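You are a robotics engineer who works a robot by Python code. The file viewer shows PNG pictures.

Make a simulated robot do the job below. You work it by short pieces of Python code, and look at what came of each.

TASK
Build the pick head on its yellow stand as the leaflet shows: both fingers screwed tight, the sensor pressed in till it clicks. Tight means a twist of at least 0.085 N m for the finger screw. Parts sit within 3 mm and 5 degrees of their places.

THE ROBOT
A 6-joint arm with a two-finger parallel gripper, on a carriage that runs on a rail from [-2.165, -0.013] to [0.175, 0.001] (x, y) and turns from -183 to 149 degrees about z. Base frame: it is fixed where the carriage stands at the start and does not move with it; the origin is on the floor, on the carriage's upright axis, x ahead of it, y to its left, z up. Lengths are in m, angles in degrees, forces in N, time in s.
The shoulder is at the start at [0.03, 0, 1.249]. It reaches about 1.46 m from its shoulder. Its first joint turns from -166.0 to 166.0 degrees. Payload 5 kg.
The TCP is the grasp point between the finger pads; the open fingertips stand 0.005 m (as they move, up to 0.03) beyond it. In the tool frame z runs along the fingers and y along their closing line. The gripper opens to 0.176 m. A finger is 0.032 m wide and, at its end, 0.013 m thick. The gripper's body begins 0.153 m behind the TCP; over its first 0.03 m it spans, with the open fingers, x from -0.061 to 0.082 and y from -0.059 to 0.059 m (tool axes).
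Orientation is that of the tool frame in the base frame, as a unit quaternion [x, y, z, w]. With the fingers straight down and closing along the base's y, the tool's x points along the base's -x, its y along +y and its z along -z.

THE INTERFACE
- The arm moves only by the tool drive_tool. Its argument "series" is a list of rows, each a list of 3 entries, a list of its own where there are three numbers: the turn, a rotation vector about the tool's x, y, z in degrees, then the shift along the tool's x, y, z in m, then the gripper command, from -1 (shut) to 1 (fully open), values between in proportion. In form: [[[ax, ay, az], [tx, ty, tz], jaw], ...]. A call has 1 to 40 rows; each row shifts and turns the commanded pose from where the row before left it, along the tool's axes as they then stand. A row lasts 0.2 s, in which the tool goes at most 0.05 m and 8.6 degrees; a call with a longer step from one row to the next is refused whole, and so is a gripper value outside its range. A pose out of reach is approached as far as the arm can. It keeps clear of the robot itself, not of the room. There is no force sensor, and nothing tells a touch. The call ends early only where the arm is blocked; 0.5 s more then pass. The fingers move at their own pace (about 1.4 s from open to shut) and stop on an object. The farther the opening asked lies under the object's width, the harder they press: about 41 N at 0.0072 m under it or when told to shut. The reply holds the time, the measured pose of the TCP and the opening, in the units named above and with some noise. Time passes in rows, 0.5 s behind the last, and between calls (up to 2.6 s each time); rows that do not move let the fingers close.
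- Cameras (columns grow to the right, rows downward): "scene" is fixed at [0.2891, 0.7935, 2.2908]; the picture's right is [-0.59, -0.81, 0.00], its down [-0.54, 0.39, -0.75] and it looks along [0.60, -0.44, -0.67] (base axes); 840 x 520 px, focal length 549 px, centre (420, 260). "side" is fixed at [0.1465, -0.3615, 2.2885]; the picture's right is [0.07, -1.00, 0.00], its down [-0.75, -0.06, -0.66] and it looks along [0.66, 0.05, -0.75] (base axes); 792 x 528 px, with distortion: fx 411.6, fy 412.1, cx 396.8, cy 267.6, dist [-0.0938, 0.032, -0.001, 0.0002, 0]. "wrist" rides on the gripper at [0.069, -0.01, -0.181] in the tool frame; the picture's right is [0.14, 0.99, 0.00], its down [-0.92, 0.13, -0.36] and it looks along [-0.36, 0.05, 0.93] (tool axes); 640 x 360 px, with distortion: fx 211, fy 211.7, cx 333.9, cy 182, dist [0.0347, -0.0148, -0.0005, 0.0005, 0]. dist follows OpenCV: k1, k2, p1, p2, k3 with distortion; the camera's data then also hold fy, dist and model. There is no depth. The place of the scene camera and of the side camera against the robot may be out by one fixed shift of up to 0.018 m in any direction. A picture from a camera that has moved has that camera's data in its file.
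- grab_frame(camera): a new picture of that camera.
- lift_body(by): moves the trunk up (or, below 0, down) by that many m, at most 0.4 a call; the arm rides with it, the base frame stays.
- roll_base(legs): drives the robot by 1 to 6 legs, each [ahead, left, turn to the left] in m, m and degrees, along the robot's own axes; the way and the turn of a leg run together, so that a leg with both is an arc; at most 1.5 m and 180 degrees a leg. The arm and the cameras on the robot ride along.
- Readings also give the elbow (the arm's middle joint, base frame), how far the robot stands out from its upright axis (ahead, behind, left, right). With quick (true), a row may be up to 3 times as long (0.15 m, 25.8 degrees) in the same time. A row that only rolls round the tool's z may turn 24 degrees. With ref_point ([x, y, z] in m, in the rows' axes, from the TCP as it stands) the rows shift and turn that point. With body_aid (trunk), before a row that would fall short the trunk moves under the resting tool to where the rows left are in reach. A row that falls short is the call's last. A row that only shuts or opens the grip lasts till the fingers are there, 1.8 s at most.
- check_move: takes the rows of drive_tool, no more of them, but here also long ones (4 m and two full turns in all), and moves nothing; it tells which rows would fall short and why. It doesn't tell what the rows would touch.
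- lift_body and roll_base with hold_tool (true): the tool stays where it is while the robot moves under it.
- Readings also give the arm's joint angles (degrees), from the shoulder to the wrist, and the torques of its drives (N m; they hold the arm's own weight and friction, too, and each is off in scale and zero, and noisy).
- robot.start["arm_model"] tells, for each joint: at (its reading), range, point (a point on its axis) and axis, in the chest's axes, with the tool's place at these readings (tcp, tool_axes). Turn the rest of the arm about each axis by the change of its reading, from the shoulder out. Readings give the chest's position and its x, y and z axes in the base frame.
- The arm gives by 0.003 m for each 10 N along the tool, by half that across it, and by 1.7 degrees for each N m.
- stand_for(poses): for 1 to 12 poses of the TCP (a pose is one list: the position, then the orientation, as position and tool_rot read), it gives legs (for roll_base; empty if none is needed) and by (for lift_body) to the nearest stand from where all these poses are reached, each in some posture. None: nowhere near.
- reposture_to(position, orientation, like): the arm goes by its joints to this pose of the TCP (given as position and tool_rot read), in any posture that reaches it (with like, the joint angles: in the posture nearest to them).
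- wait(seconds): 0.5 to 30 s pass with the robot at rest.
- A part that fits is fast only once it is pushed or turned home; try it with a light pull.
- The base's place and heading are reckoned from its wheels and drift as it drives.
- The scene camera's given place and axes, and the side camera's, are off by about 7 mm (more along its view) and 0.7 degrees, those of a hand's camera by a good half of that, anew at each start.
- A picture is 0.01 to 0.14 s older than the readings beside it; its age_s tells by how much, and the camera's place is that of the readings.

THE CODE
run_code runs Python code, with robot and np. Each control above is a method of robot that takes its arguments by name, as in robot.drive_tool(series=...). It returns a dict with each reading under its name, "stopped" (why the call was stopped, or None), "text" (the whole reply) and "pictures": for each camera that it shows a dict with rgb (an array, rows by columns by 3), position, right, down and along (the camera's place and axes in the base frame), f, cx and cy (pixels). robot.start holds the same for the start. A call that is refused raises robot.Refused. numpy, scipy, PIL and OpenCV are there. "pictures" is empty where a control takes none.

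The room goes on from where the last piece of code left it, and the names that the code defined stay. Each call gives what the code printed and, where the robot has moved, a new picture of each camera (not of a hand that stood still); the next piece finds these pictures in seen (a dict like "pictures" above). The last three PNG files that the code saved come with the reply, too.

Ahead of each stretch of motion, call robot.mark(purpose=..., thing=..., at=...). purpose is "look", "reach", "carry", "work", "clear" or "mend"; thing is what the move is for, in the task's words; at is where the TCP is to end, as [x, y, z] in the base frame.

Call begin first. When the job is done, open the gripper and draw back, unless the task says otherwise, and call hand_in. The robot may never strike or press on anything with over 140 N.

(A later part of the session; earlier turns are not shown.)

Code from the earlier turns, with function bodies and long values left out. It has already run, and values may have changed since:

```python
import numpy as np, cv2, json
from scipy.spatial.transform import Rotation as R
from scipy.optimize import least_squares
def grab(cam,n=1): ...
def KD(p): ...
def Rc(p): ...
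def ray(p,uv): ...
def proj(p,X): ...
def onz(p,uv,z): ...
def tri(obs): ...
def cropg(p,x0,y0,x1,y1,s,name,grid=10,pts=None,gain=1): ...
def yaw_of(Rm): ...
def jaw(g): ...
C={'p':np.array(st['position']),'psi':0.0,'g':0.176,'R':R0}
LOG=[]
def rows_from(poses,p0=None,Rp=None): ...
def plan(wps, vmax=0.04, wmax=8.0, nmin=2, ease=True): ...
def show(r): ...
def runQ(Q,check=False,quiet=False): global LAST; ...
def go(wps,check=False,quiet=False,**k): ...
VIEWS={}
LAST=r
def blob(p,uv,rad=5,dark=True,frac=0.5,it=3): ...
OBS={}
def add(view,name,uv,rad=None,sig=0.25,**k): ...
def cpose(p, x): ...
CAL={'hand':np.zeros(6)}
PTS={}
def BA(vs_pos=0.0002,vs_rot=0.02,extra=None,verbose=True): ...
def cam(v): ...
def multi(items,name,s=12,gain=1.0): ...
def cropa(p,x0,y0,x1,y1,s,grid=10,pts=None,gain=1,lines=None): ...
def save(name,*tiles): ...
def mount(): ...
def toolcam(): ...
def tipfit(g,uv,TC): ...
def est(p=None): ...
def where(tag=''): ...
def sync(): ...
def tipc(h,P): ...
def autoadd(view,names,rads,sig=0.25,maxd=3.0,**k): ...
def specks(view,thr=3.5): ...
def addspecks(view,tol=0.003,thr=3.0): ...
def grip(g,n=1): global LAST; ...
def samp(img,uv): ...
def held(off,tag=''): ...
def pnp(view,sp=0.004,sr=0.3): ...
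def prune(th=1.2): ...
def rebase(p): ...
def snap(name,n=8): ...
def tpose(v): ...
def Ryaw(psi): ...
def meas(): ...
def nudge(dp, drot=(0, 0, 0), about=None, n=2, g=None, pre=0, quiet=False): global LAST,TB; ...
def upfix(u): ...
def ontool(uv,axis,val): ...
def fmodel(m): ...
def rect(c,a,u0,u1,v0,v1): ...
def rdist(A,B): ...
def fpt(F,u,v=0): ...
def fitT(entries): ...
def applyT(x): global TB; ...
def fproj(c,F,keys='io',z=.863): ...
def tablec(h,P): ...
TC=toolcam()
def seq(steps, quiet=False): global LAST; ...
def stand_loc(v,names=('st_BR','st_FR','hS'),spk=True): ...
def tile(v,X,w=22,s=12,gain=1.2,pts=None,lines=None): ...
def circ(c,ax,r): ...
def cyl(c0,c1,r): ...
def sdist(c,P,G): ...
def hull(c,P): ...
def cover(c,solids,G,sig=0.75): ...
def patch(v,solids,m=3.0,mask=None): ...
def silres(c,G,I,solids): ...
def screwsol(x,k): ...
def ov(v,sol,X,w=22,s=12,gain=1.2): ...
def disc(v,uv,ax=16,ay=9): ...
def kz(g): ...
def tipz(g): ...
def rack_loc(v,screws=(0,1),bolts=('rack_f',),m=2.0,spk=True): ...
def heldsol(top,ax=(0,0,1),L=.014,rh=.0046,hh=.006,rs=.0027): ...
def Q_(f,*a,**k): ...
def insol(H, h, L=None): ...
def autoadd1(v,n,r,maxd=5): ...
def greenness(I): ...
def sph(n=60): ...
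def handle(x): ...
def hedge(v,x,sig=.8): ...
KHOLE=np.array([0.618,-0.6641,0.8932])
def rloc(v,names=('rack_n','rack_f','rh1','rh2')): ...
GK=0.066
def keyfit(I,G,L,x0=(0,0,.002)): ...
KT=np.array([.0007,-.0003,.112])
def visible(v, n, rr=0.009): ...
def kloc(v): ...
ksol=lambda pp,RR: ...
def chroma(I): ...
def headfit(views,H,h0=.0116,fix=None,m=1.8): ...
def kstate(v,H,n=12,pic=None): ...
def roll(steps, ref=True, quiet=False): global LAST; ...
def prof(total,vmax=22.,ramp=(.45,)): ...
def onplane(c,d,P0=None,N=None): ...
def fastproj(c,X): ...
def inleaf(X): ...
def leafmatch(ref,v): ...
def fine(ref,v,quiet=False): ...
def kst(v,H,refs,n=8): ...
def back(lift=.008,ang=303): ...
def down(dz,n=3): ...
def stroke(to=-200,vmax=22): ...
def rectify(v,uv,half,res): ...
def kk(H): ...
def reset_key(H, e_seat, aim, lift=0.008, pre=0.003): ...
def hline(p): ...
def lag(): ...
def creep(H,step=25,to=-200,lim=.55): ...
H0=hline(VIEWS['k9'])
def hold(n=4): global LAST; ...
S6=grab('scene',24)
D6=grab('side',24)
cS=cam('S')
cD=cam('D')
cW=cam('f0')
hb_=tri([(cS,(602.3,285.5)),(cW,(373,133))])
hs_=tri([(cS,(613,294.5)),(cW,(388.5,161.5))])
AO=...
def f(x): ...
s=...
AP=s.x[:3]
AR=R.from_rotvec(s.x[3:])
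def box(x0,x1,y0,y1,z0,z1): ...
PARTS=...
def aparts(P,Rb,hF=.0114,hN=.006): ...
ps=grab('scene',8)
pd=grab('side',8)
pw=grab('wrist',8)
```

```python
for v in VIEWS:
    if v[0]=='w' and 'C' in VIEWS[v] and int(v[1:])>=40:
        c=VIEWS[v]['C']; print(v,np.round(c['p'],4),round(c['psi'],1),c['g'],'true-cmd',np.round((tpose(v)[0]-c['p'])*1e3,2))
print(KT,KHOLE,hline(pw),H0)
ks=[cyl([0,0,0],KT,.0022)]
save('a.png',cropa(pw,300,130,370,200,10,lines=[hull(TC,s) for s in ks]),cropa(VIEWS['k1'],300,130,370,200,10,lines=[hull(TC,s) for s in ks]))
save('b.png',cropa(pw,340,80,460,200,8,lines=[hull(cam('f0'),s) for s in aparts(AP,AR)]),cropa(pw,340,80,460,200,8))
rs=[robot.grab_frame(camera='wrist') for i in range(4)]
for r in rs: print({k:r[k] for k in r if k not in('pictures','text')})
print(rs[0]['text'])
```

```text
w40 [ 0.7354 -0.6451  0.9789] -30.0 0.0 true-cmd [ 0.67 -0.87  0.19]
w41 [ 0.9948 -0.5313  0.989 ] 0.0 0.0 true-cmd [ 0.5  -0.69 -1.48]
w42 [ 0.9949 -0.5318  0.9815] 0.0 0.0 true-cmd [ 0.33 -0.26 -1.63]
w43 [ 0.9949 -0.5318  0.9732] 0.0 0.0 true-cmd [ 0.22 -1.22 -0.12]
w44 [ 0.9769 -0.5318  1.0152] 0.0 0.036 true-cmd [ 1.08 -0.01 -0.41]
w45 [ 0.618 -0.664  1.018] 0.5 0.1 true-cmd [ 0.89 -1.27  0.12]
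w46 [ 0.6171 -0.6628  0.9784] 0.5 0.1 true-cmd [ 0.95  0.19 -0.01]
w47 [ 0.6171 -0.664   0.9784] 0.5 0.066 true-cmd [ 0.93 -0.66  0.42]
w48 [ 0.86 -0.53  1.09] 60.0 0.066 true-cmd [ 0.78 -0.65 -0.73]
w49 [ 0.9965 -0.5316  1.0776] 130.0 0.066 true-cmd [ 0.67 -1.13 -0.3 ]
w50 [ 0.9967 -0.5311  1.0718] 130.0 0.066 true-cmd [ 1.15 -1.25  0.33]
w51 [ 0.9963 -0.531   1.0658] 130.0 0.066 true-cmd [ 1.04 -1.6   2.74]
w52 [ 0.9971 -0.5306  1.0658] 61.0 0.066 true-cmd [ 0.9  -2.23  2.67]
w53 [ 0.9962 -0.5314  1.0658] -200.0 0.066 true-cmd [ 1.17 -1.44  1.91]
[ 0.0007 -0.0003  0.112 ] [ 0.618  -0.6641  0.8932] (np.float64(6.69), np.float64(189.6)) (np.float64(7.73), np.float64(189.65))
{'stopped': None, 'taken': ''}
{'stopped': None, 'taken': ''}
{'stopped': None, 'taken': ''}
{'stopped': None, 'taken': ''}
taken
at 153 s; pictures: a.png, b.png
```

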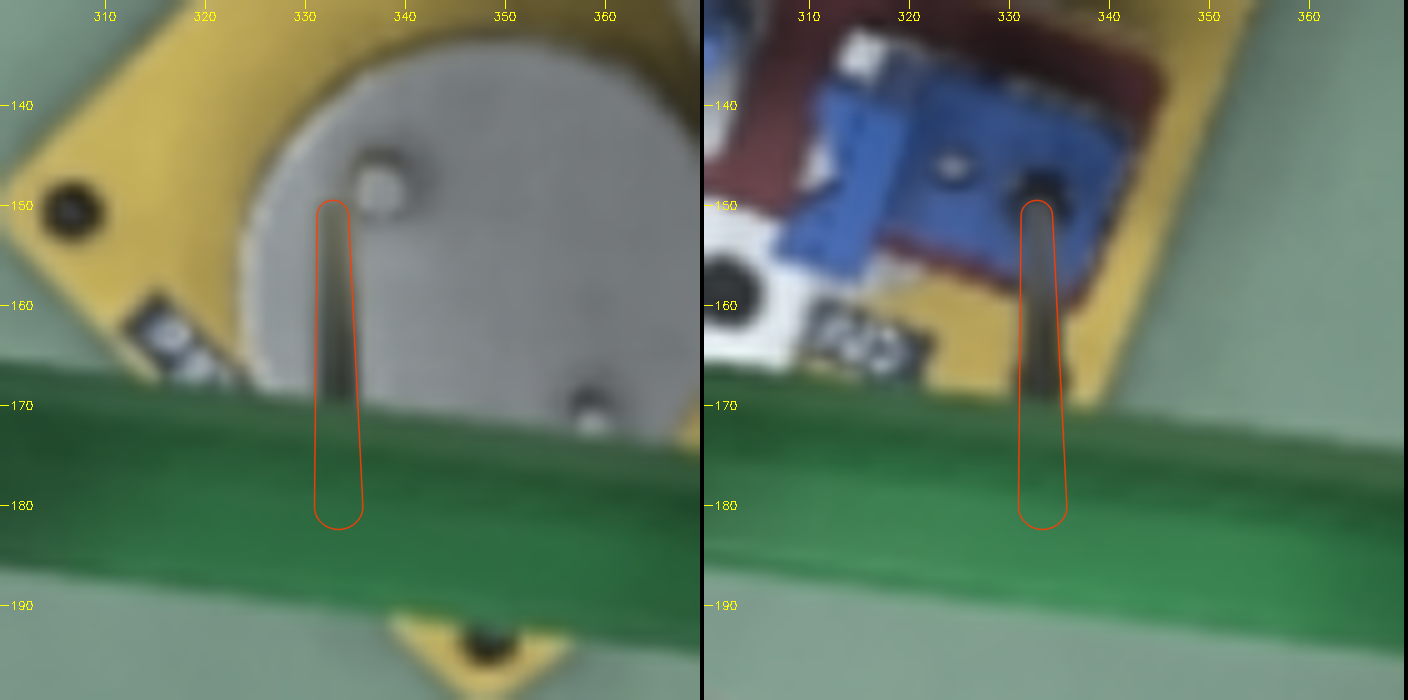

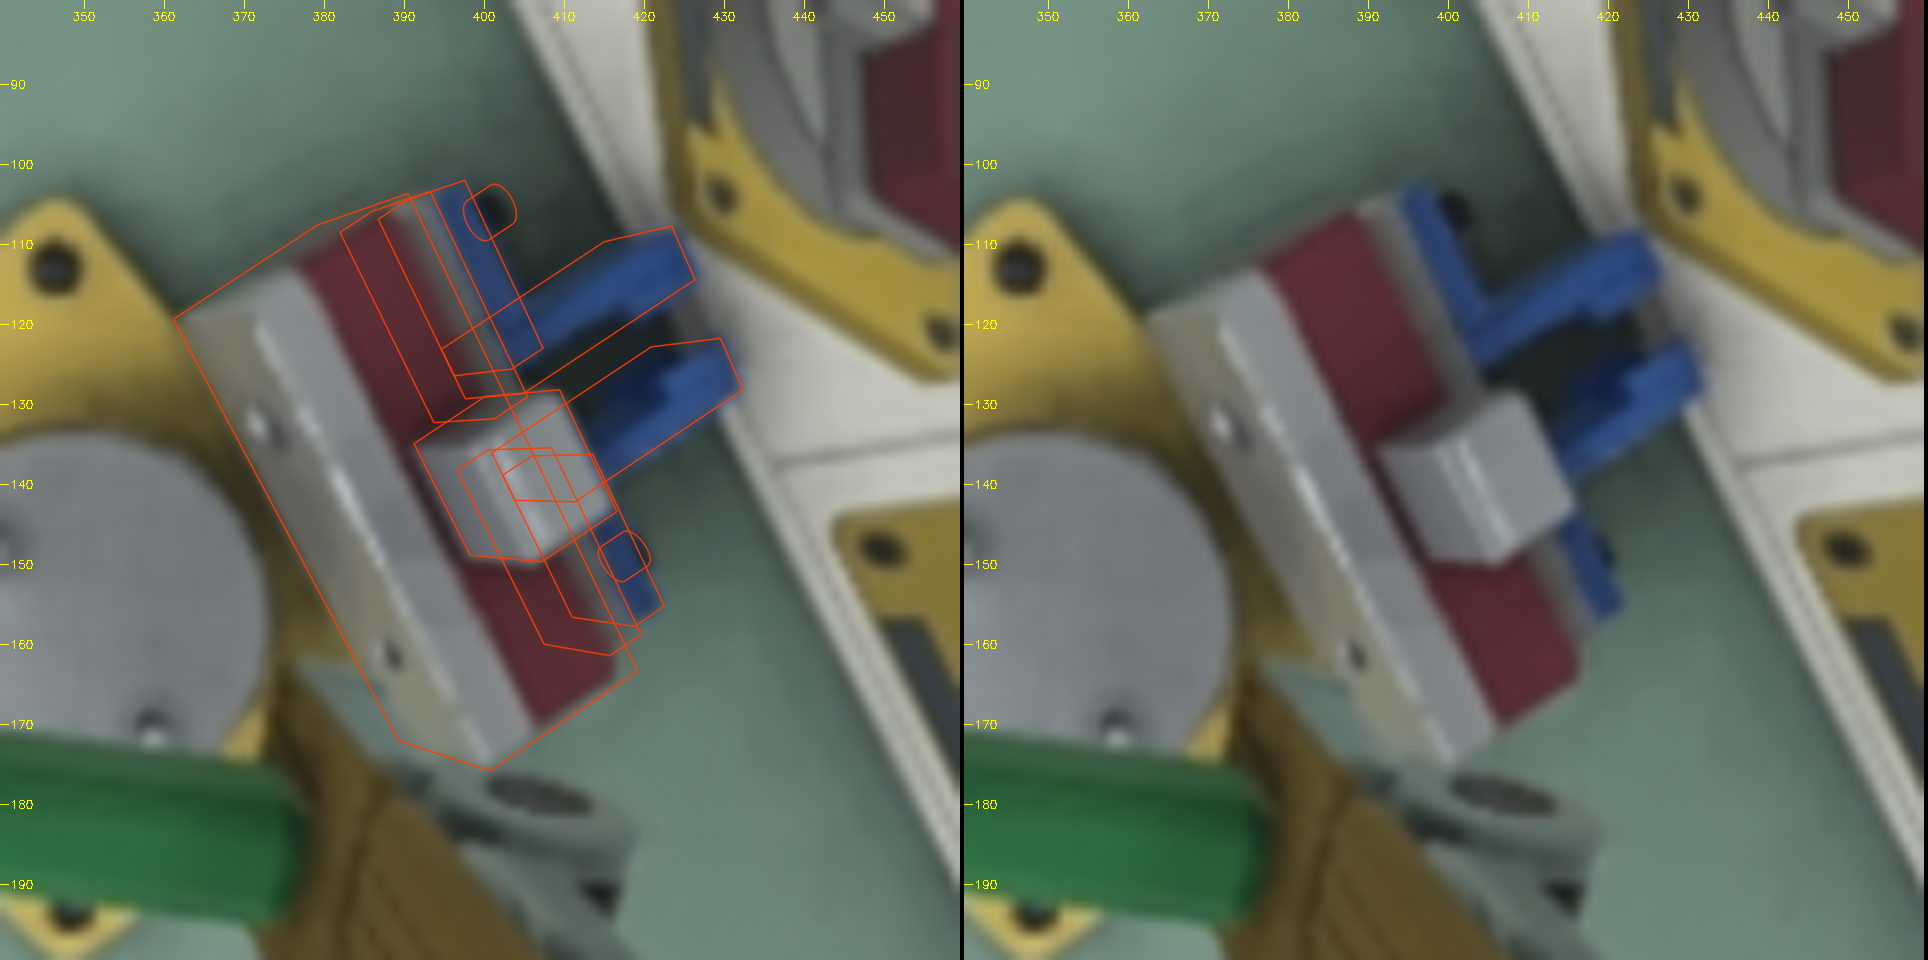

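```python
from scipy.spatial.transform import Slerp
def planG(wps,vmax=.04,wmax=8.,ramp=2.,smooth=.0,start=None):
    # wps: (pos,R,gap); corners are rounded over 'smooth' rows
    s0=start or (C['p'],C['R'],C['g']); W=[s0]+list(wps)
    P=np.array([w[0] for w in W],float); RR=R.concatenate([w[1] for w in W]); G=np.array([w[2] for w in W],float)
    seg=np.maximum(np.linalg.norm(np.diff(P,axis=0),axis=1)/vmax,np.degrees((RR[:-1].inv()*RR[1:]).magnitude())/wmax)+1e-6
    s=np.r_[0,np.cumsum(seg)]; rp=min(ramp,s[-1]); n=max(2,int(np.ceil(s[-1]+rp)))
    tt=np.linspace(0,1,2001); a=min(.5,rp/n); v=np.clip(np.minimum(tt,1-tt)/max(a,1e-6),0,1); u=np.cumsum(v); u=(u-u[0])/(u[-1]-u[0])
    ss=np.interp(np.arange(1,n+1)/n,tt,u)*s[-1]; sl=Slerp(s,RR); out=[]
    for x in ss:
        h=min(smooth,x,s[-1]-x); xs=np.clip(x+np.linspace(-h,h,9),0,s[-1])
        out.append((np.array([np.interp(xs,s,P[:,i]).mean() for i in range(3)]),sl(xs).mean(),float(np.interp(x,s,G))))
    return out
def runG(poses,check=False,quiet=False,psi=None):
    global LAST
    for i in range(0,len(poses),40):
        q=poses[i:i+40]; rows=rows_from(q)
        if check: print(len(rows),'rows:',robot.check_move(series=rows)['text']); return
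        r=robot.drive_tool(series=rows); C.update(p=q[-1][0].copy(),R=q[-1][1],g=q[-1][2])
        if psi is not None: C['psi']=psi
        LAST=r; LOG.append((dict(C),{k:v for k,v in r.items() if k!='pictures'}))
        if not quiet: show(r)
        if r['stopped']: print(r['text']); return r
    return r
def toolInBody(al):
    a=np.radians(al); z=np.array([0,-np.cos(a),-np.sin(a)]); y=np.array([-1.,0,0]); return R.from_matrix(np.c_[np.cross(y,z),y,z])
AL=3.; GB=np.array([0,.004,.019])
RG=AR*toolInBody(AL); PG=AP+AR.apply(GB)
BT=np.array([1.0378,-.5324,.892]); RT=R.from_euler('z',.4,degrees=True)
RP_=RT*toolInBody(AL); PP_=BT+RT.apply(GB)
print('grasp',PG,RG.as_matrix().round(3)); print('place',PP_,RP_.as_matrix().round(3))
print(robot.start['arm_model'])
W=[(np.array([.618,-.664,1.02]),Ryaw(.5),GK),(PG-RG.apply([0,0,.1]),RG,.13),(PG,RG,.13),(PG+[0,.01,.06],RG,.1),(PP_+[0,0,.05],RP_,.1),(PP_,RP_,.1)]
for k in (3,6): print(robot.check_move(series=rows_from(W[:k]))['text'])
```

```text
grasp [ 1.0129 -0.6058  0.8949] [[-0.196 -0.98   0.023]
 [-0.931  0.193  0.309]
 [-0.308  0.039 -0.951]]
place [ 1.0378 -0.5284  0.911 ] [[ 0.    -1.     0.007]
 [-0.052 -0.007 -0.999]
 [ 0.999  0.    -0.052]]
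{'at': [81.82, 27.2, 0.0, 116.01, -0.01, 36.8, -81.81], 'range': [[-164.0, 164.0], [-84.0, 118.0], [0.0, 0.0], [2.0, 147.0], [-164.0, 164.0], [-115.0, 115.0], [-172.0, 172.0]], 'point': [[0.03, 0.0, -0.178], [0.03, 0.0, 0.0], [0.0427, -0.0882, 0.1733], [0.078, -0.3336, 0.5572], [0.0959, -0.4585, 0.4636], [0.1232, -0.6481, 0.2074], [0.1232, -0.6481, 0.1374]], 'axis': [[0.0, 0.0, -1.0], [0.9898, 0.1423, 0.0], [0.0, 0.0, 0.0], [0.9898, 0.1423, 0.0], [0.0852, -0.5928, -0.8008], [0.9898, 0.1424, -0.0001], [-0.0001, 0.0001, -1.0]], 'slides': [False, False, False, False, False, False, False], 'tcp': [0.1231, -0.6481, -0.1256], 'tool_axes': [[-1.0, -0.0001, 0.0001], [-0.0001, 1.0, 0.0001], [-0.0001, 0.0001, -1.0]]}
every row is in reach
every row is in reach
at 153 s; pictures: scene, wrist, side
```

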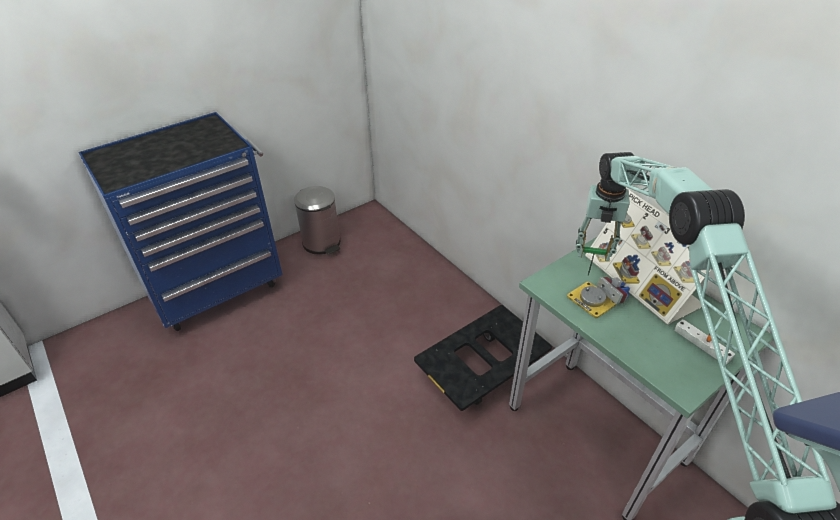

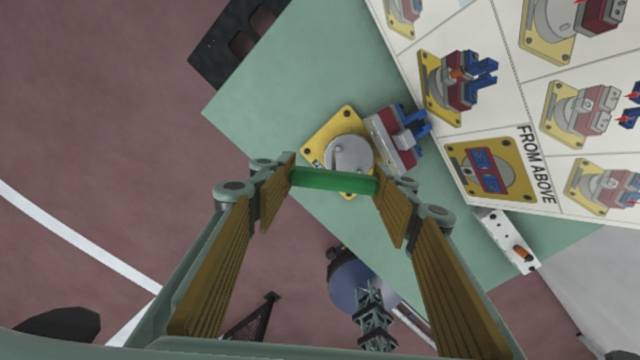

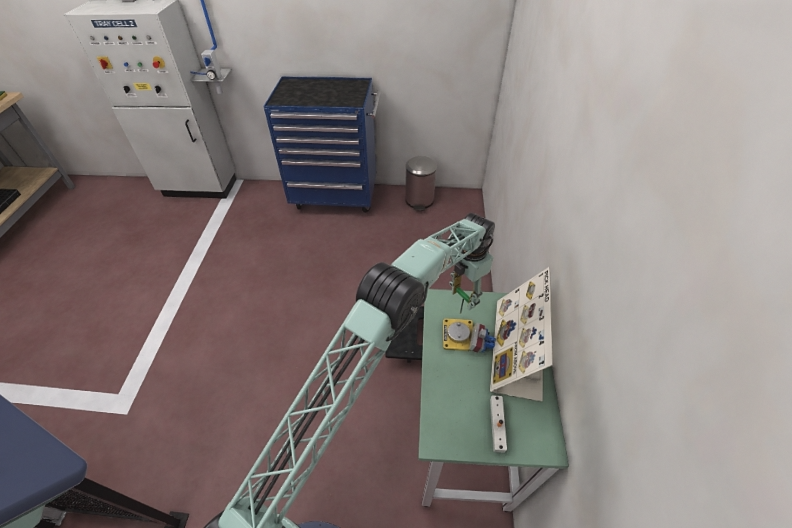

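```python
tgt=KHOLE-Ryaw(.5).apply(KT)+[-.0009,.0010,.007]
robot.mark(purpose='mend',thing='hex key back into its rack, to free the hand for the fallen pick head',at=[float(x) for x in tgt-[0,0,.033]])
r=runG(planG([(np.array([.85,-.575,1.078]),Ryaw(62),GK),(np.array([tgt[0]+.004,tgt[1]+.002,1.066]),Ryaw(.5),GK),(tgt,Ryaw(.5),GK)],smooth=1.0),psi=.5)
p=snap('m1'); pp,RR=rloc('m1'); print('tip-hole mm',np.round((pp+RR.apply(KT)-KHOLE)*1e3,2),'true-cmd',np.round((pp-C['p'])*1e3,2))
c=cam('m1'); save('a.png',cropa(p,290,110,380,200,10,pts=proj(c,np.array([KHOLE,PTS['rack_n'],PTS['rh1'],PTS['rh2']])),lines=[hull(TC,cyl([0,0,0],KT,.0022))]))
```

```text
t 157.3 pos [ 0.6199 -0.6667  1.0132] dev mm [ 2.1 -3.9  1. ] yaw 0.92 (cmd 0.50) tilt [-0.12  0.11] gap 0.0793 stop None
   q [57.8, 42.6, 0.0, 100.8, 0.1, 36.8, -58.7] tau [-0.12, -63.13, 2.23, -9.89, -0.39, 0.98, -0.08]
m1 camera data - reading mm [0.4 0.5 0.8]
rack_n [337.2 130.9] [-0.28  0.8 ]
rack_f [321.8 234.6] [-0.46  2.04]
rh1 [323.6 221.2] [0.23 0.47]
rh2 [326.4 202. ] [0.23 0.57]
m1 4 pts; shift (base) mm [-0.81 -0.01 -0.88] rot (base) deg [-0.    0.02 -0.01] rms 0.51
rack_n [337.2 131.7] [-0.22  0.04]
rack_f [321.8 235.4] [-0.42  1.5 ]
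rh1 [323.5 221.9] [ 0.29 -0.31]
rh2 [326.3 202.8] [ 0.3  -0.22]
m1 4 pts; shift (base) mm [-0.79  0.01 -0.91] rot (base) deg [-0.    0.02 -0.01] rms 0.59
m1 10 specks 6 matched
m1 7 pts; shift (base) mm [-0.99  0.01 -0.1 ] rot (base) deg [ 0.01  0.02 -0.04] rms 0.49
tip-hole mm [-0.03 -2.64  7.88] true-cmd [ 1.06 -3.9   0.88]
at 157 s; pictures: scene, wrist, side, a.png
```

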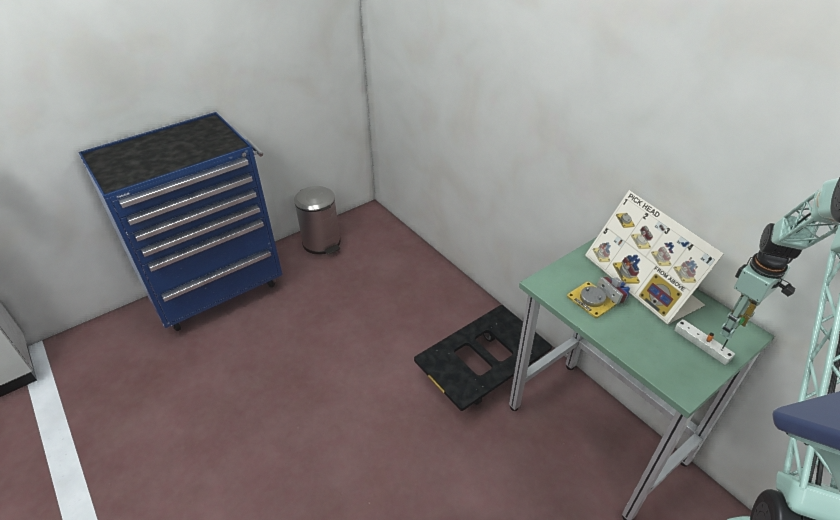

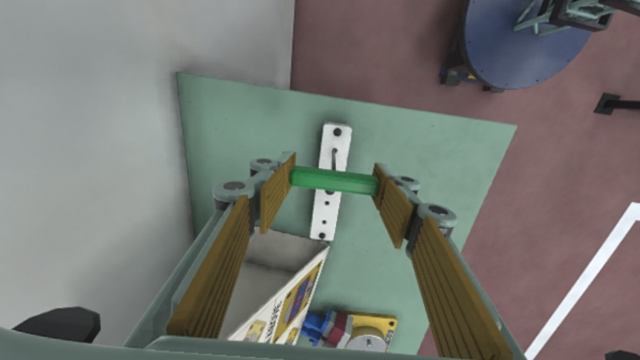

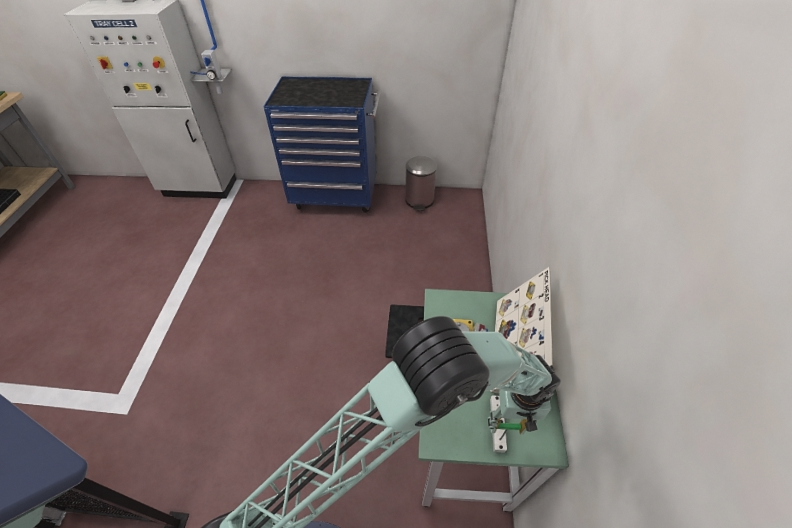

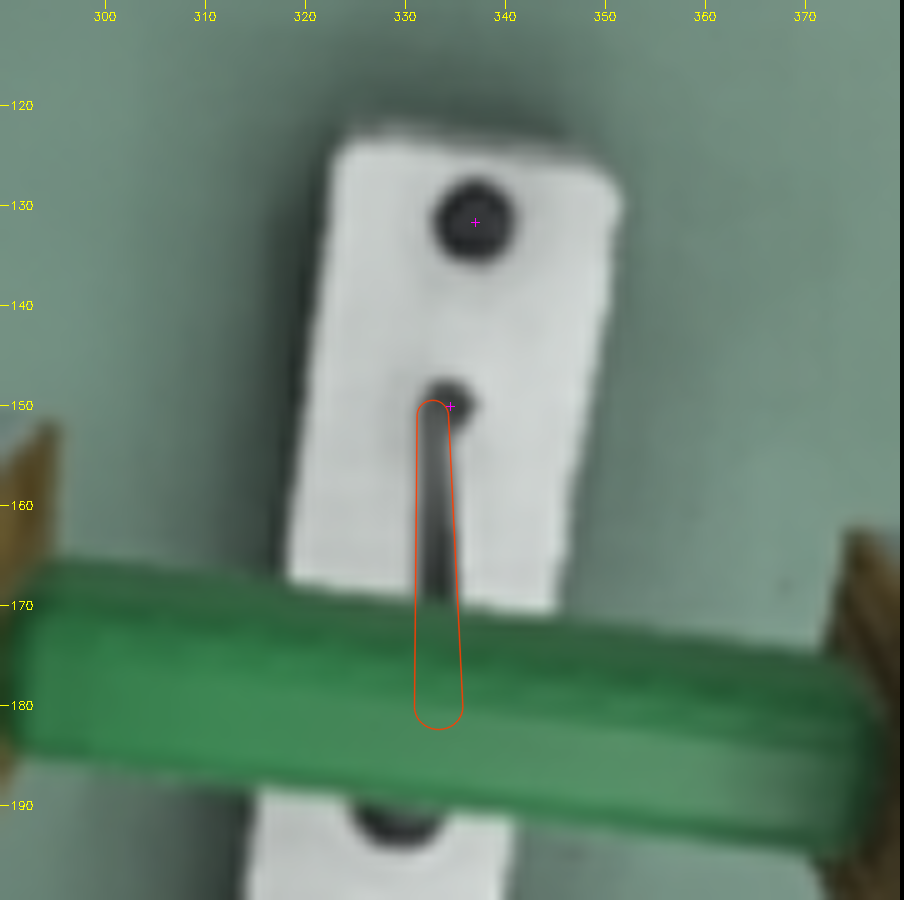

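```python
p=snap('m2'); pp,RR=Q_(rloc,'m2'); print('tip-hole mm',np.round((pp+RR.apply(KT)-KHOLE)*1e3,2),'true-cmd',np.round((pp-C['p'])*1e3,2),yaw_of(RR))
c=cam('m2'); save('a.png',cropa(p,310,120,360,170,14,pts=proj(c,np.array([KHOLE,PTS['rack_n'],PTS['rh1'],PTS['rh2']])),lines=[hull(TC,cyl([0,0,0],KT,.0022))]))
```

```text
m2 camera data - reading mm [0.4 0.5 0.8]
tip-hole mm [-0.03 -2.64  7.9 ] true-cmd [ 1.05 -3.9   0.9 ] 0.8695863055658554
at 157 s; pictures: a.png
```

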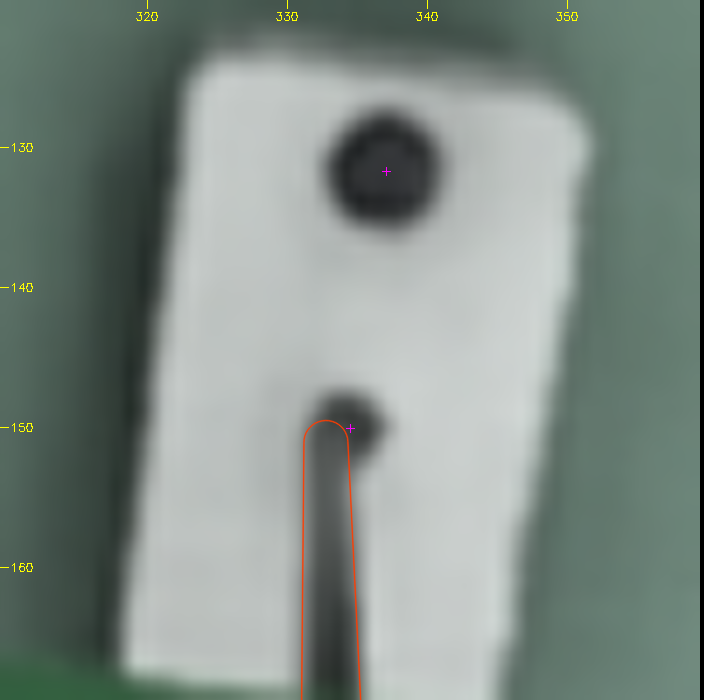

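```python
C['R']=R.from_euler('z',.25,degrees=True)*C['R']; C['psi']+=.25; C['p']=C['p']+[.0006,-.002,0]
r=seq([([0,.0023,-.002],0,GK),([0,0,-.005],0,GK),([0,0,-.006],0,GK)])
p=snap('m3'); pp,RR=Q_(rloc,'m3'); print('tip-hole mm',np.round((pp+RR.apply(KT)-KHOLE)*1e3,2),'true-cmd',np.round((pp-C['p'])*1e3,2),yaw_of(RR),hline(p))
c=cam('m3'); save('a.png',cropa(p,310,120,360,170,14,pts=proj(c,np.array([KHOLE,PTS['rack_n'],PTS['rh1'],PTS['rh2']])),lines=[hull(TC,cyl([0,0,0],KT,.0022))]))
```

```text
t 158.3 pos [ 0.6187 -0.6641  1.0009] dev mm [ 0.3 -1.6  1.7] yaw 0.92 (cmd 0.75) tilt [-0.    0.11] gap 0.0793 stop None
   q [57.7, 43.3, 0.0, 101.3, 0.1, 35.4, -58.7] tau [-0.49, -61.82, 1.47, -9.55, -0.46, 0.98, 0.07]
m3 camera data - reading mm [ 1.2  1.5 -0.4]
tip-hole mm [ 0.08 -0.21 -4.69] true-cmd [ 0.48 -1.78  1.31] 0.8899990462887098 (np.float64(6.62), np.float64(189.73))
at 158 s; pictures: scene, wrist, side, a.png
```

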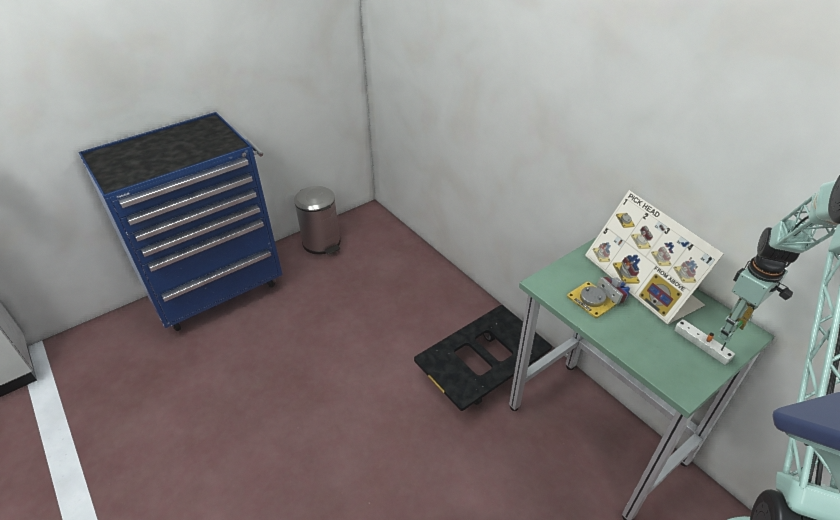

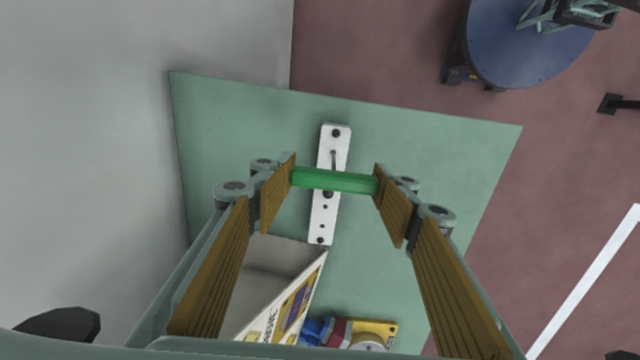

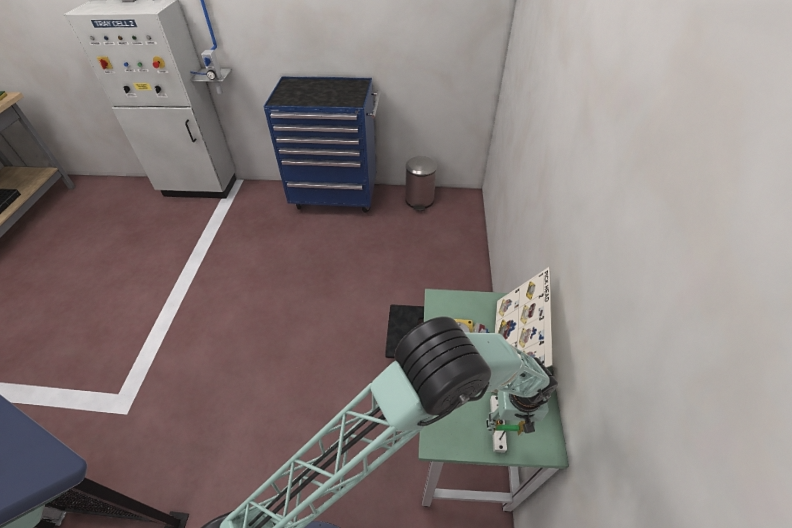

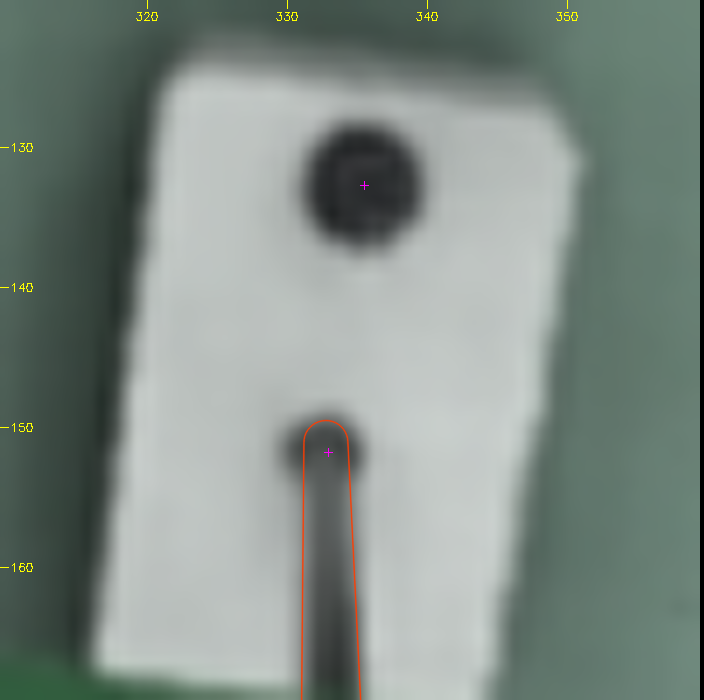

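```python
ps=grab('scene',10); pd=grab('side',10)
pp,RR=tpose('m3')
def tb(*a): return pp+RR.apply(box(*a))
S_=[tb(-61,82,-59,59,-183,-153),tb(68,70,-11,-9,-182,-180),tb(-1,1,-1,1,-334,-332)]
save('a.png',cropa(ps,700,200,830,370,6,lines=[hull(cam('S'),s) for s in S_]),cropa(ps,700,200,830,370,6))
save('b.png',cropa(pd,470,340,580,460,8,lines=[hull(cam('D'),s) for s in S_]),cropa(pd,470,340,580,460,8))
```

```text
at 158 s; pictures: a.png, b.png
```

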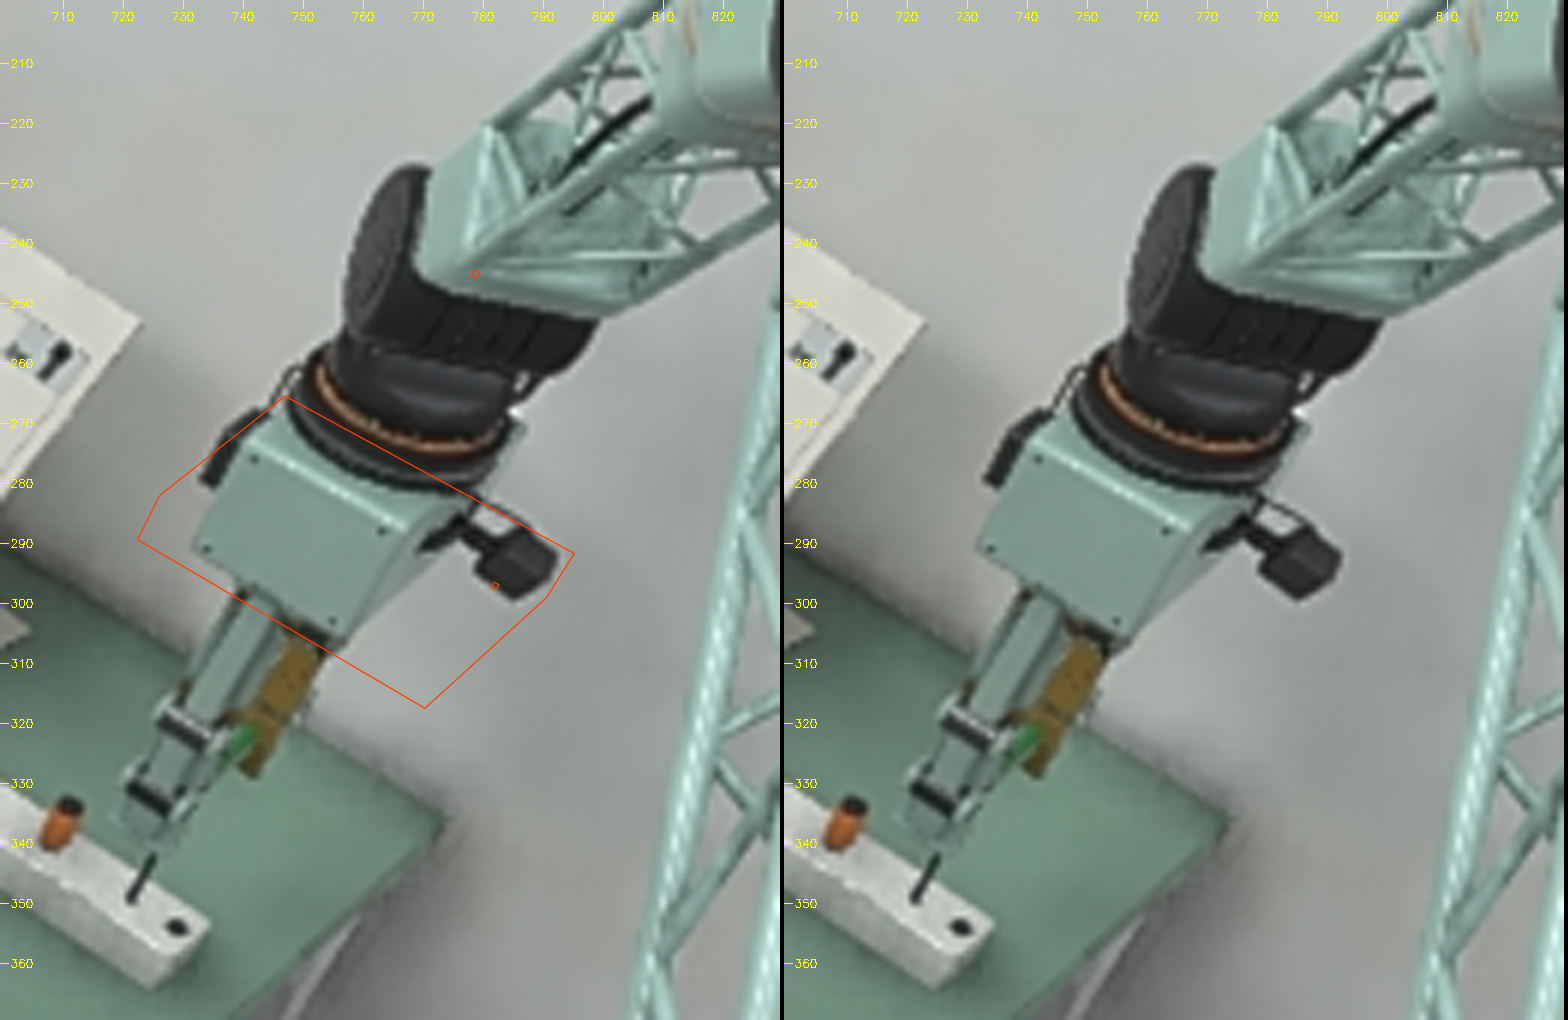

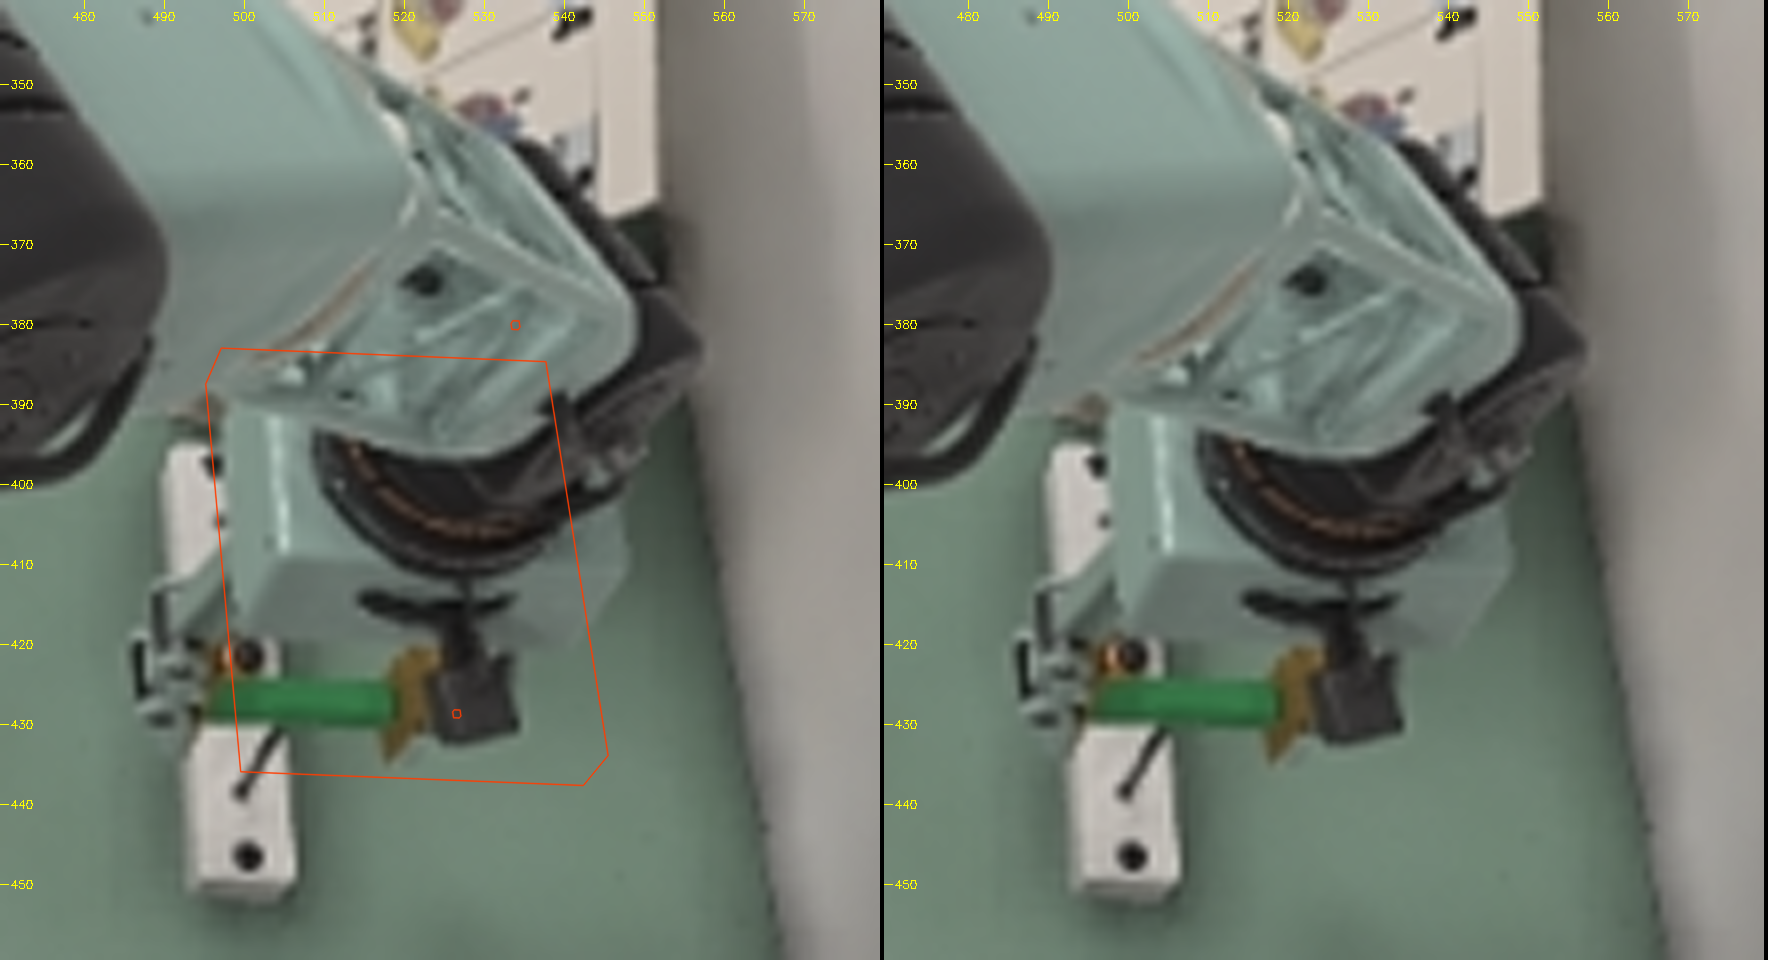

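```python
LQ=np.array([[0.800,-0.646,0.868],[1.217,-0.704,0.866],[1.197,-0.852,1.126],[0.7825,-0.798,1.123]])
def handpts(g):
    P=[]
    def grid(x0,x1,y0,y1,z0,z1): P.append(np.array([[x,y,z] for x in np.linspace(x0,x1,3) for y in np.linspace(y0,y1,3) for z in np.linspace(z0,z1,4)])*1e-3)
    h=g*500; t=tipz(g)*1e3
    for s in(-1,1): grid(-16,16,s*h,s*(h+13),t-40,t); grid(-19,19,s*h,s*(h+28),t-85,t-30); grid(-19,19,s*min(h,40),s*60,-153,t-85)
    grid(-42,42,-66,66,-230,-153); grid(-61,-42,-30,30,-230,-170); grid(55,92,-27,7,-212,-176); grid(-58,58,-58,58,-390,-230)
    return np.vstack(P)
def dleaf(X):
    o=LQ.mean(0); u=(LQ[1]+LQ[2]-LQ[0]-LQ[3])/2; v=(LQ[2]+LQ[3]-LQ[0]-LQ[1])/2; a,b=np.linalg.norm(u)/2,np.linalg.norm(v)/2; u/=2*a; v-=u*(u@v); v/=np.linalg.norm(v); n=np.cross(u,v); n*=np.sign(n[1])
    d=X-o; e=np.hypot(np.maximum(abs(d@u)-a,0),np.maximum(abs(d@v)-b,0)); return np.where(e>0,np.hypot(e,d@n),d@n)
def clear(poses):
    for p,Rq,g in poses:
        X=p+Rq.apply(handpts(g)); on=(X[:,0]>.55)&(X[:,0]<1.27)
        db=np.where(X[:,1]<-.396,X[:,2]-.8632,np.hypot(X[:,1]+.396,np.maximum(X[:,2]-.8632,0)))
        print(np.round(p,3),'g %.3f leaf %.0f bench %.0f tips z %.3f'%(g,dleaf(X).min()*1e3,db.min()*1e3,X[:,2].min()))
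AL=4.; RG=AR*toolInBody(AL); PG=AP+AR.apply(GB); RP_=RT*toolInBody(AL); PP_=BT+RT.apply(GB)
s0=(C['p']-[0,0,.0212],C['R'],.1)
PRE=PG-RG.apply([0,0,.055])+[-.001,.0015,0]
way=planG([(s0[0]+[0,0,.055],C['R'],.1),(np.array([.78,-.59,1.045]),Ryaw(35),.12),(PG-RG.apply([0,0,.105])+[-.015,.01,0],RG,.135),(PRE,RG,.135)],smooth=1.,start=s0)
clear(way+[(PG,RG,.135),(PG,RG,.11),(PP_,RP_,.11),(PP_,RP_,.13)])
```

```text
[ 0.618 -0.662  0.988] g 0.100 leaf 139 bench 105 tips z 0.968
[ 0.623 -0.66   1.013] g 0.100 leaf 141 bench 130 tips z 0.994
[ 0.643 -0.651  1.033] g 0.103 leaf 119 bench 150 tips z 1.013
[ 0.678 -0.636  1.037] g 0.107 leaf 82 bench 156 tips z 1.019
[ 0.714 -0.62   1.04 ] g 0.112 leaf 61 bench 159 tips z 1.022
[ 0.75  -0.604  1.043] g 0.116 leaf 60 bench 162 tips z 1.025
[ 0.787 -0.596  1.041] g 0.120 leaf 67 bench 161 tips z 1.024
[ 0.823 -0.598  1.035] g 0.123 leaf 70 bench 153 tips z 1.016
[ 0.859 -0.605  1.026] g 0.126 leaf 69 bench 143 tips z 1.006
[ 0.896 -0.611  1.018] g 0.128 leaf 70 bench 133 tips z 0.996
[ 0.932 -0.618  1.009] g 0.131 leaf 71 bench 124 tips z 0.987
[ 0.968 -0.625  1.   ] g 0.133 leaf 55 bench 115 tips z 0.978
[ 0.994 -0.626  0.98 ] g 0.135 leaf 41 bench 96 tips z 0.959
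[ 1.007 -0.624  0.956] g 0.135 leaf 32 bench 72 tips z 0.936
[ 1.01  -0.622  0.947] g 0.135 leaf 29 bench 63 tips z 0.926
[ 1.013 -0.606  0.895] g 0.135 leaf 17 bench 11 tips z 0.874
[ 1.013 -0.606  0.895] g 0.110 leaf 17 bench 7 tips z 0.870
[ 1.038 -0.528  0.911] g 0.110 leaf 126 bench 28 tips z 0.862
[ 1.038 -0.528  0.911] g 0.130 leaf 128 bench 28 tips z 0.862
at 158 s; pictures: none, as the robot has not moved
```

```python
r=seq([([0,0,-.009],0,GK),([0,0,-.008],0,GK),([0,0,-.0042],0,GK)])
robot.mark(purpose='clear',thing='hex key',at=[.618,-.664,1.03])
grip(.1)
robot.mark(purpose='mend',thing='fallen pick head',at=[float(x) for x in PG])
r=runG(way,psi=79.)
p=snap('m4')
save('a.png',cropa(p,170,0,500,240,5,lines=[hull(cam('m4'),s) for s in aparts(AP,AR)],pts=proj(cam('m4'),np.array([PTS[n] for n in('st_BR','st_FR','st_FL','st_BL')]))))
```

```text
t 159.2 pos [ 0.6193 -0.6633  0.9787] dev mm [ 0.9 -0.8  0.7] yaw 0.92 (cmd 0.75) tilt [0. 0.] gap 0.0793 stop None
   q [57.7, 44.7, 0.0, 101.9, 0.0, 33.4, -58.6] tau [0.71, -62.63, 2.8, -9.73, -0.53, 1.27, 0.27]
t 159.9 pos [ 0.6191 -0.6633  0.979 ] dev mm [ 0.7 -0.8  1. ] yaw 0.92 (cmd 0.75) tilt [0.11 0.  ] gap 0.0994 stop None
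   q [57.7, 44.7, 0.0, 101.9, 0.1, 33.3, -58.7] tau [0.59, -61.09, 1.31, -10.15, -0.49, 1.14, -0.02]
t 163.8 pos [ 1.013  -0.6235  0.9482] dev mm [ 2.6 -1.3  1.3] yaw 78.38 (cmd 79.00) tilt [ 1.19 18.67] gap 0.1346 stop None
   q [42.3, 73.2, 0.0, 38.5, 15.0, 80.7, -124.9] tau [0.76, -84.11, 2.01, -14.97, 0.14, 1.58, 0.0]
m4 camera data - reading mm [-0.4 -0.5 -0.4]
at 164 s; pictures: scene, wrist, side, a.png
```

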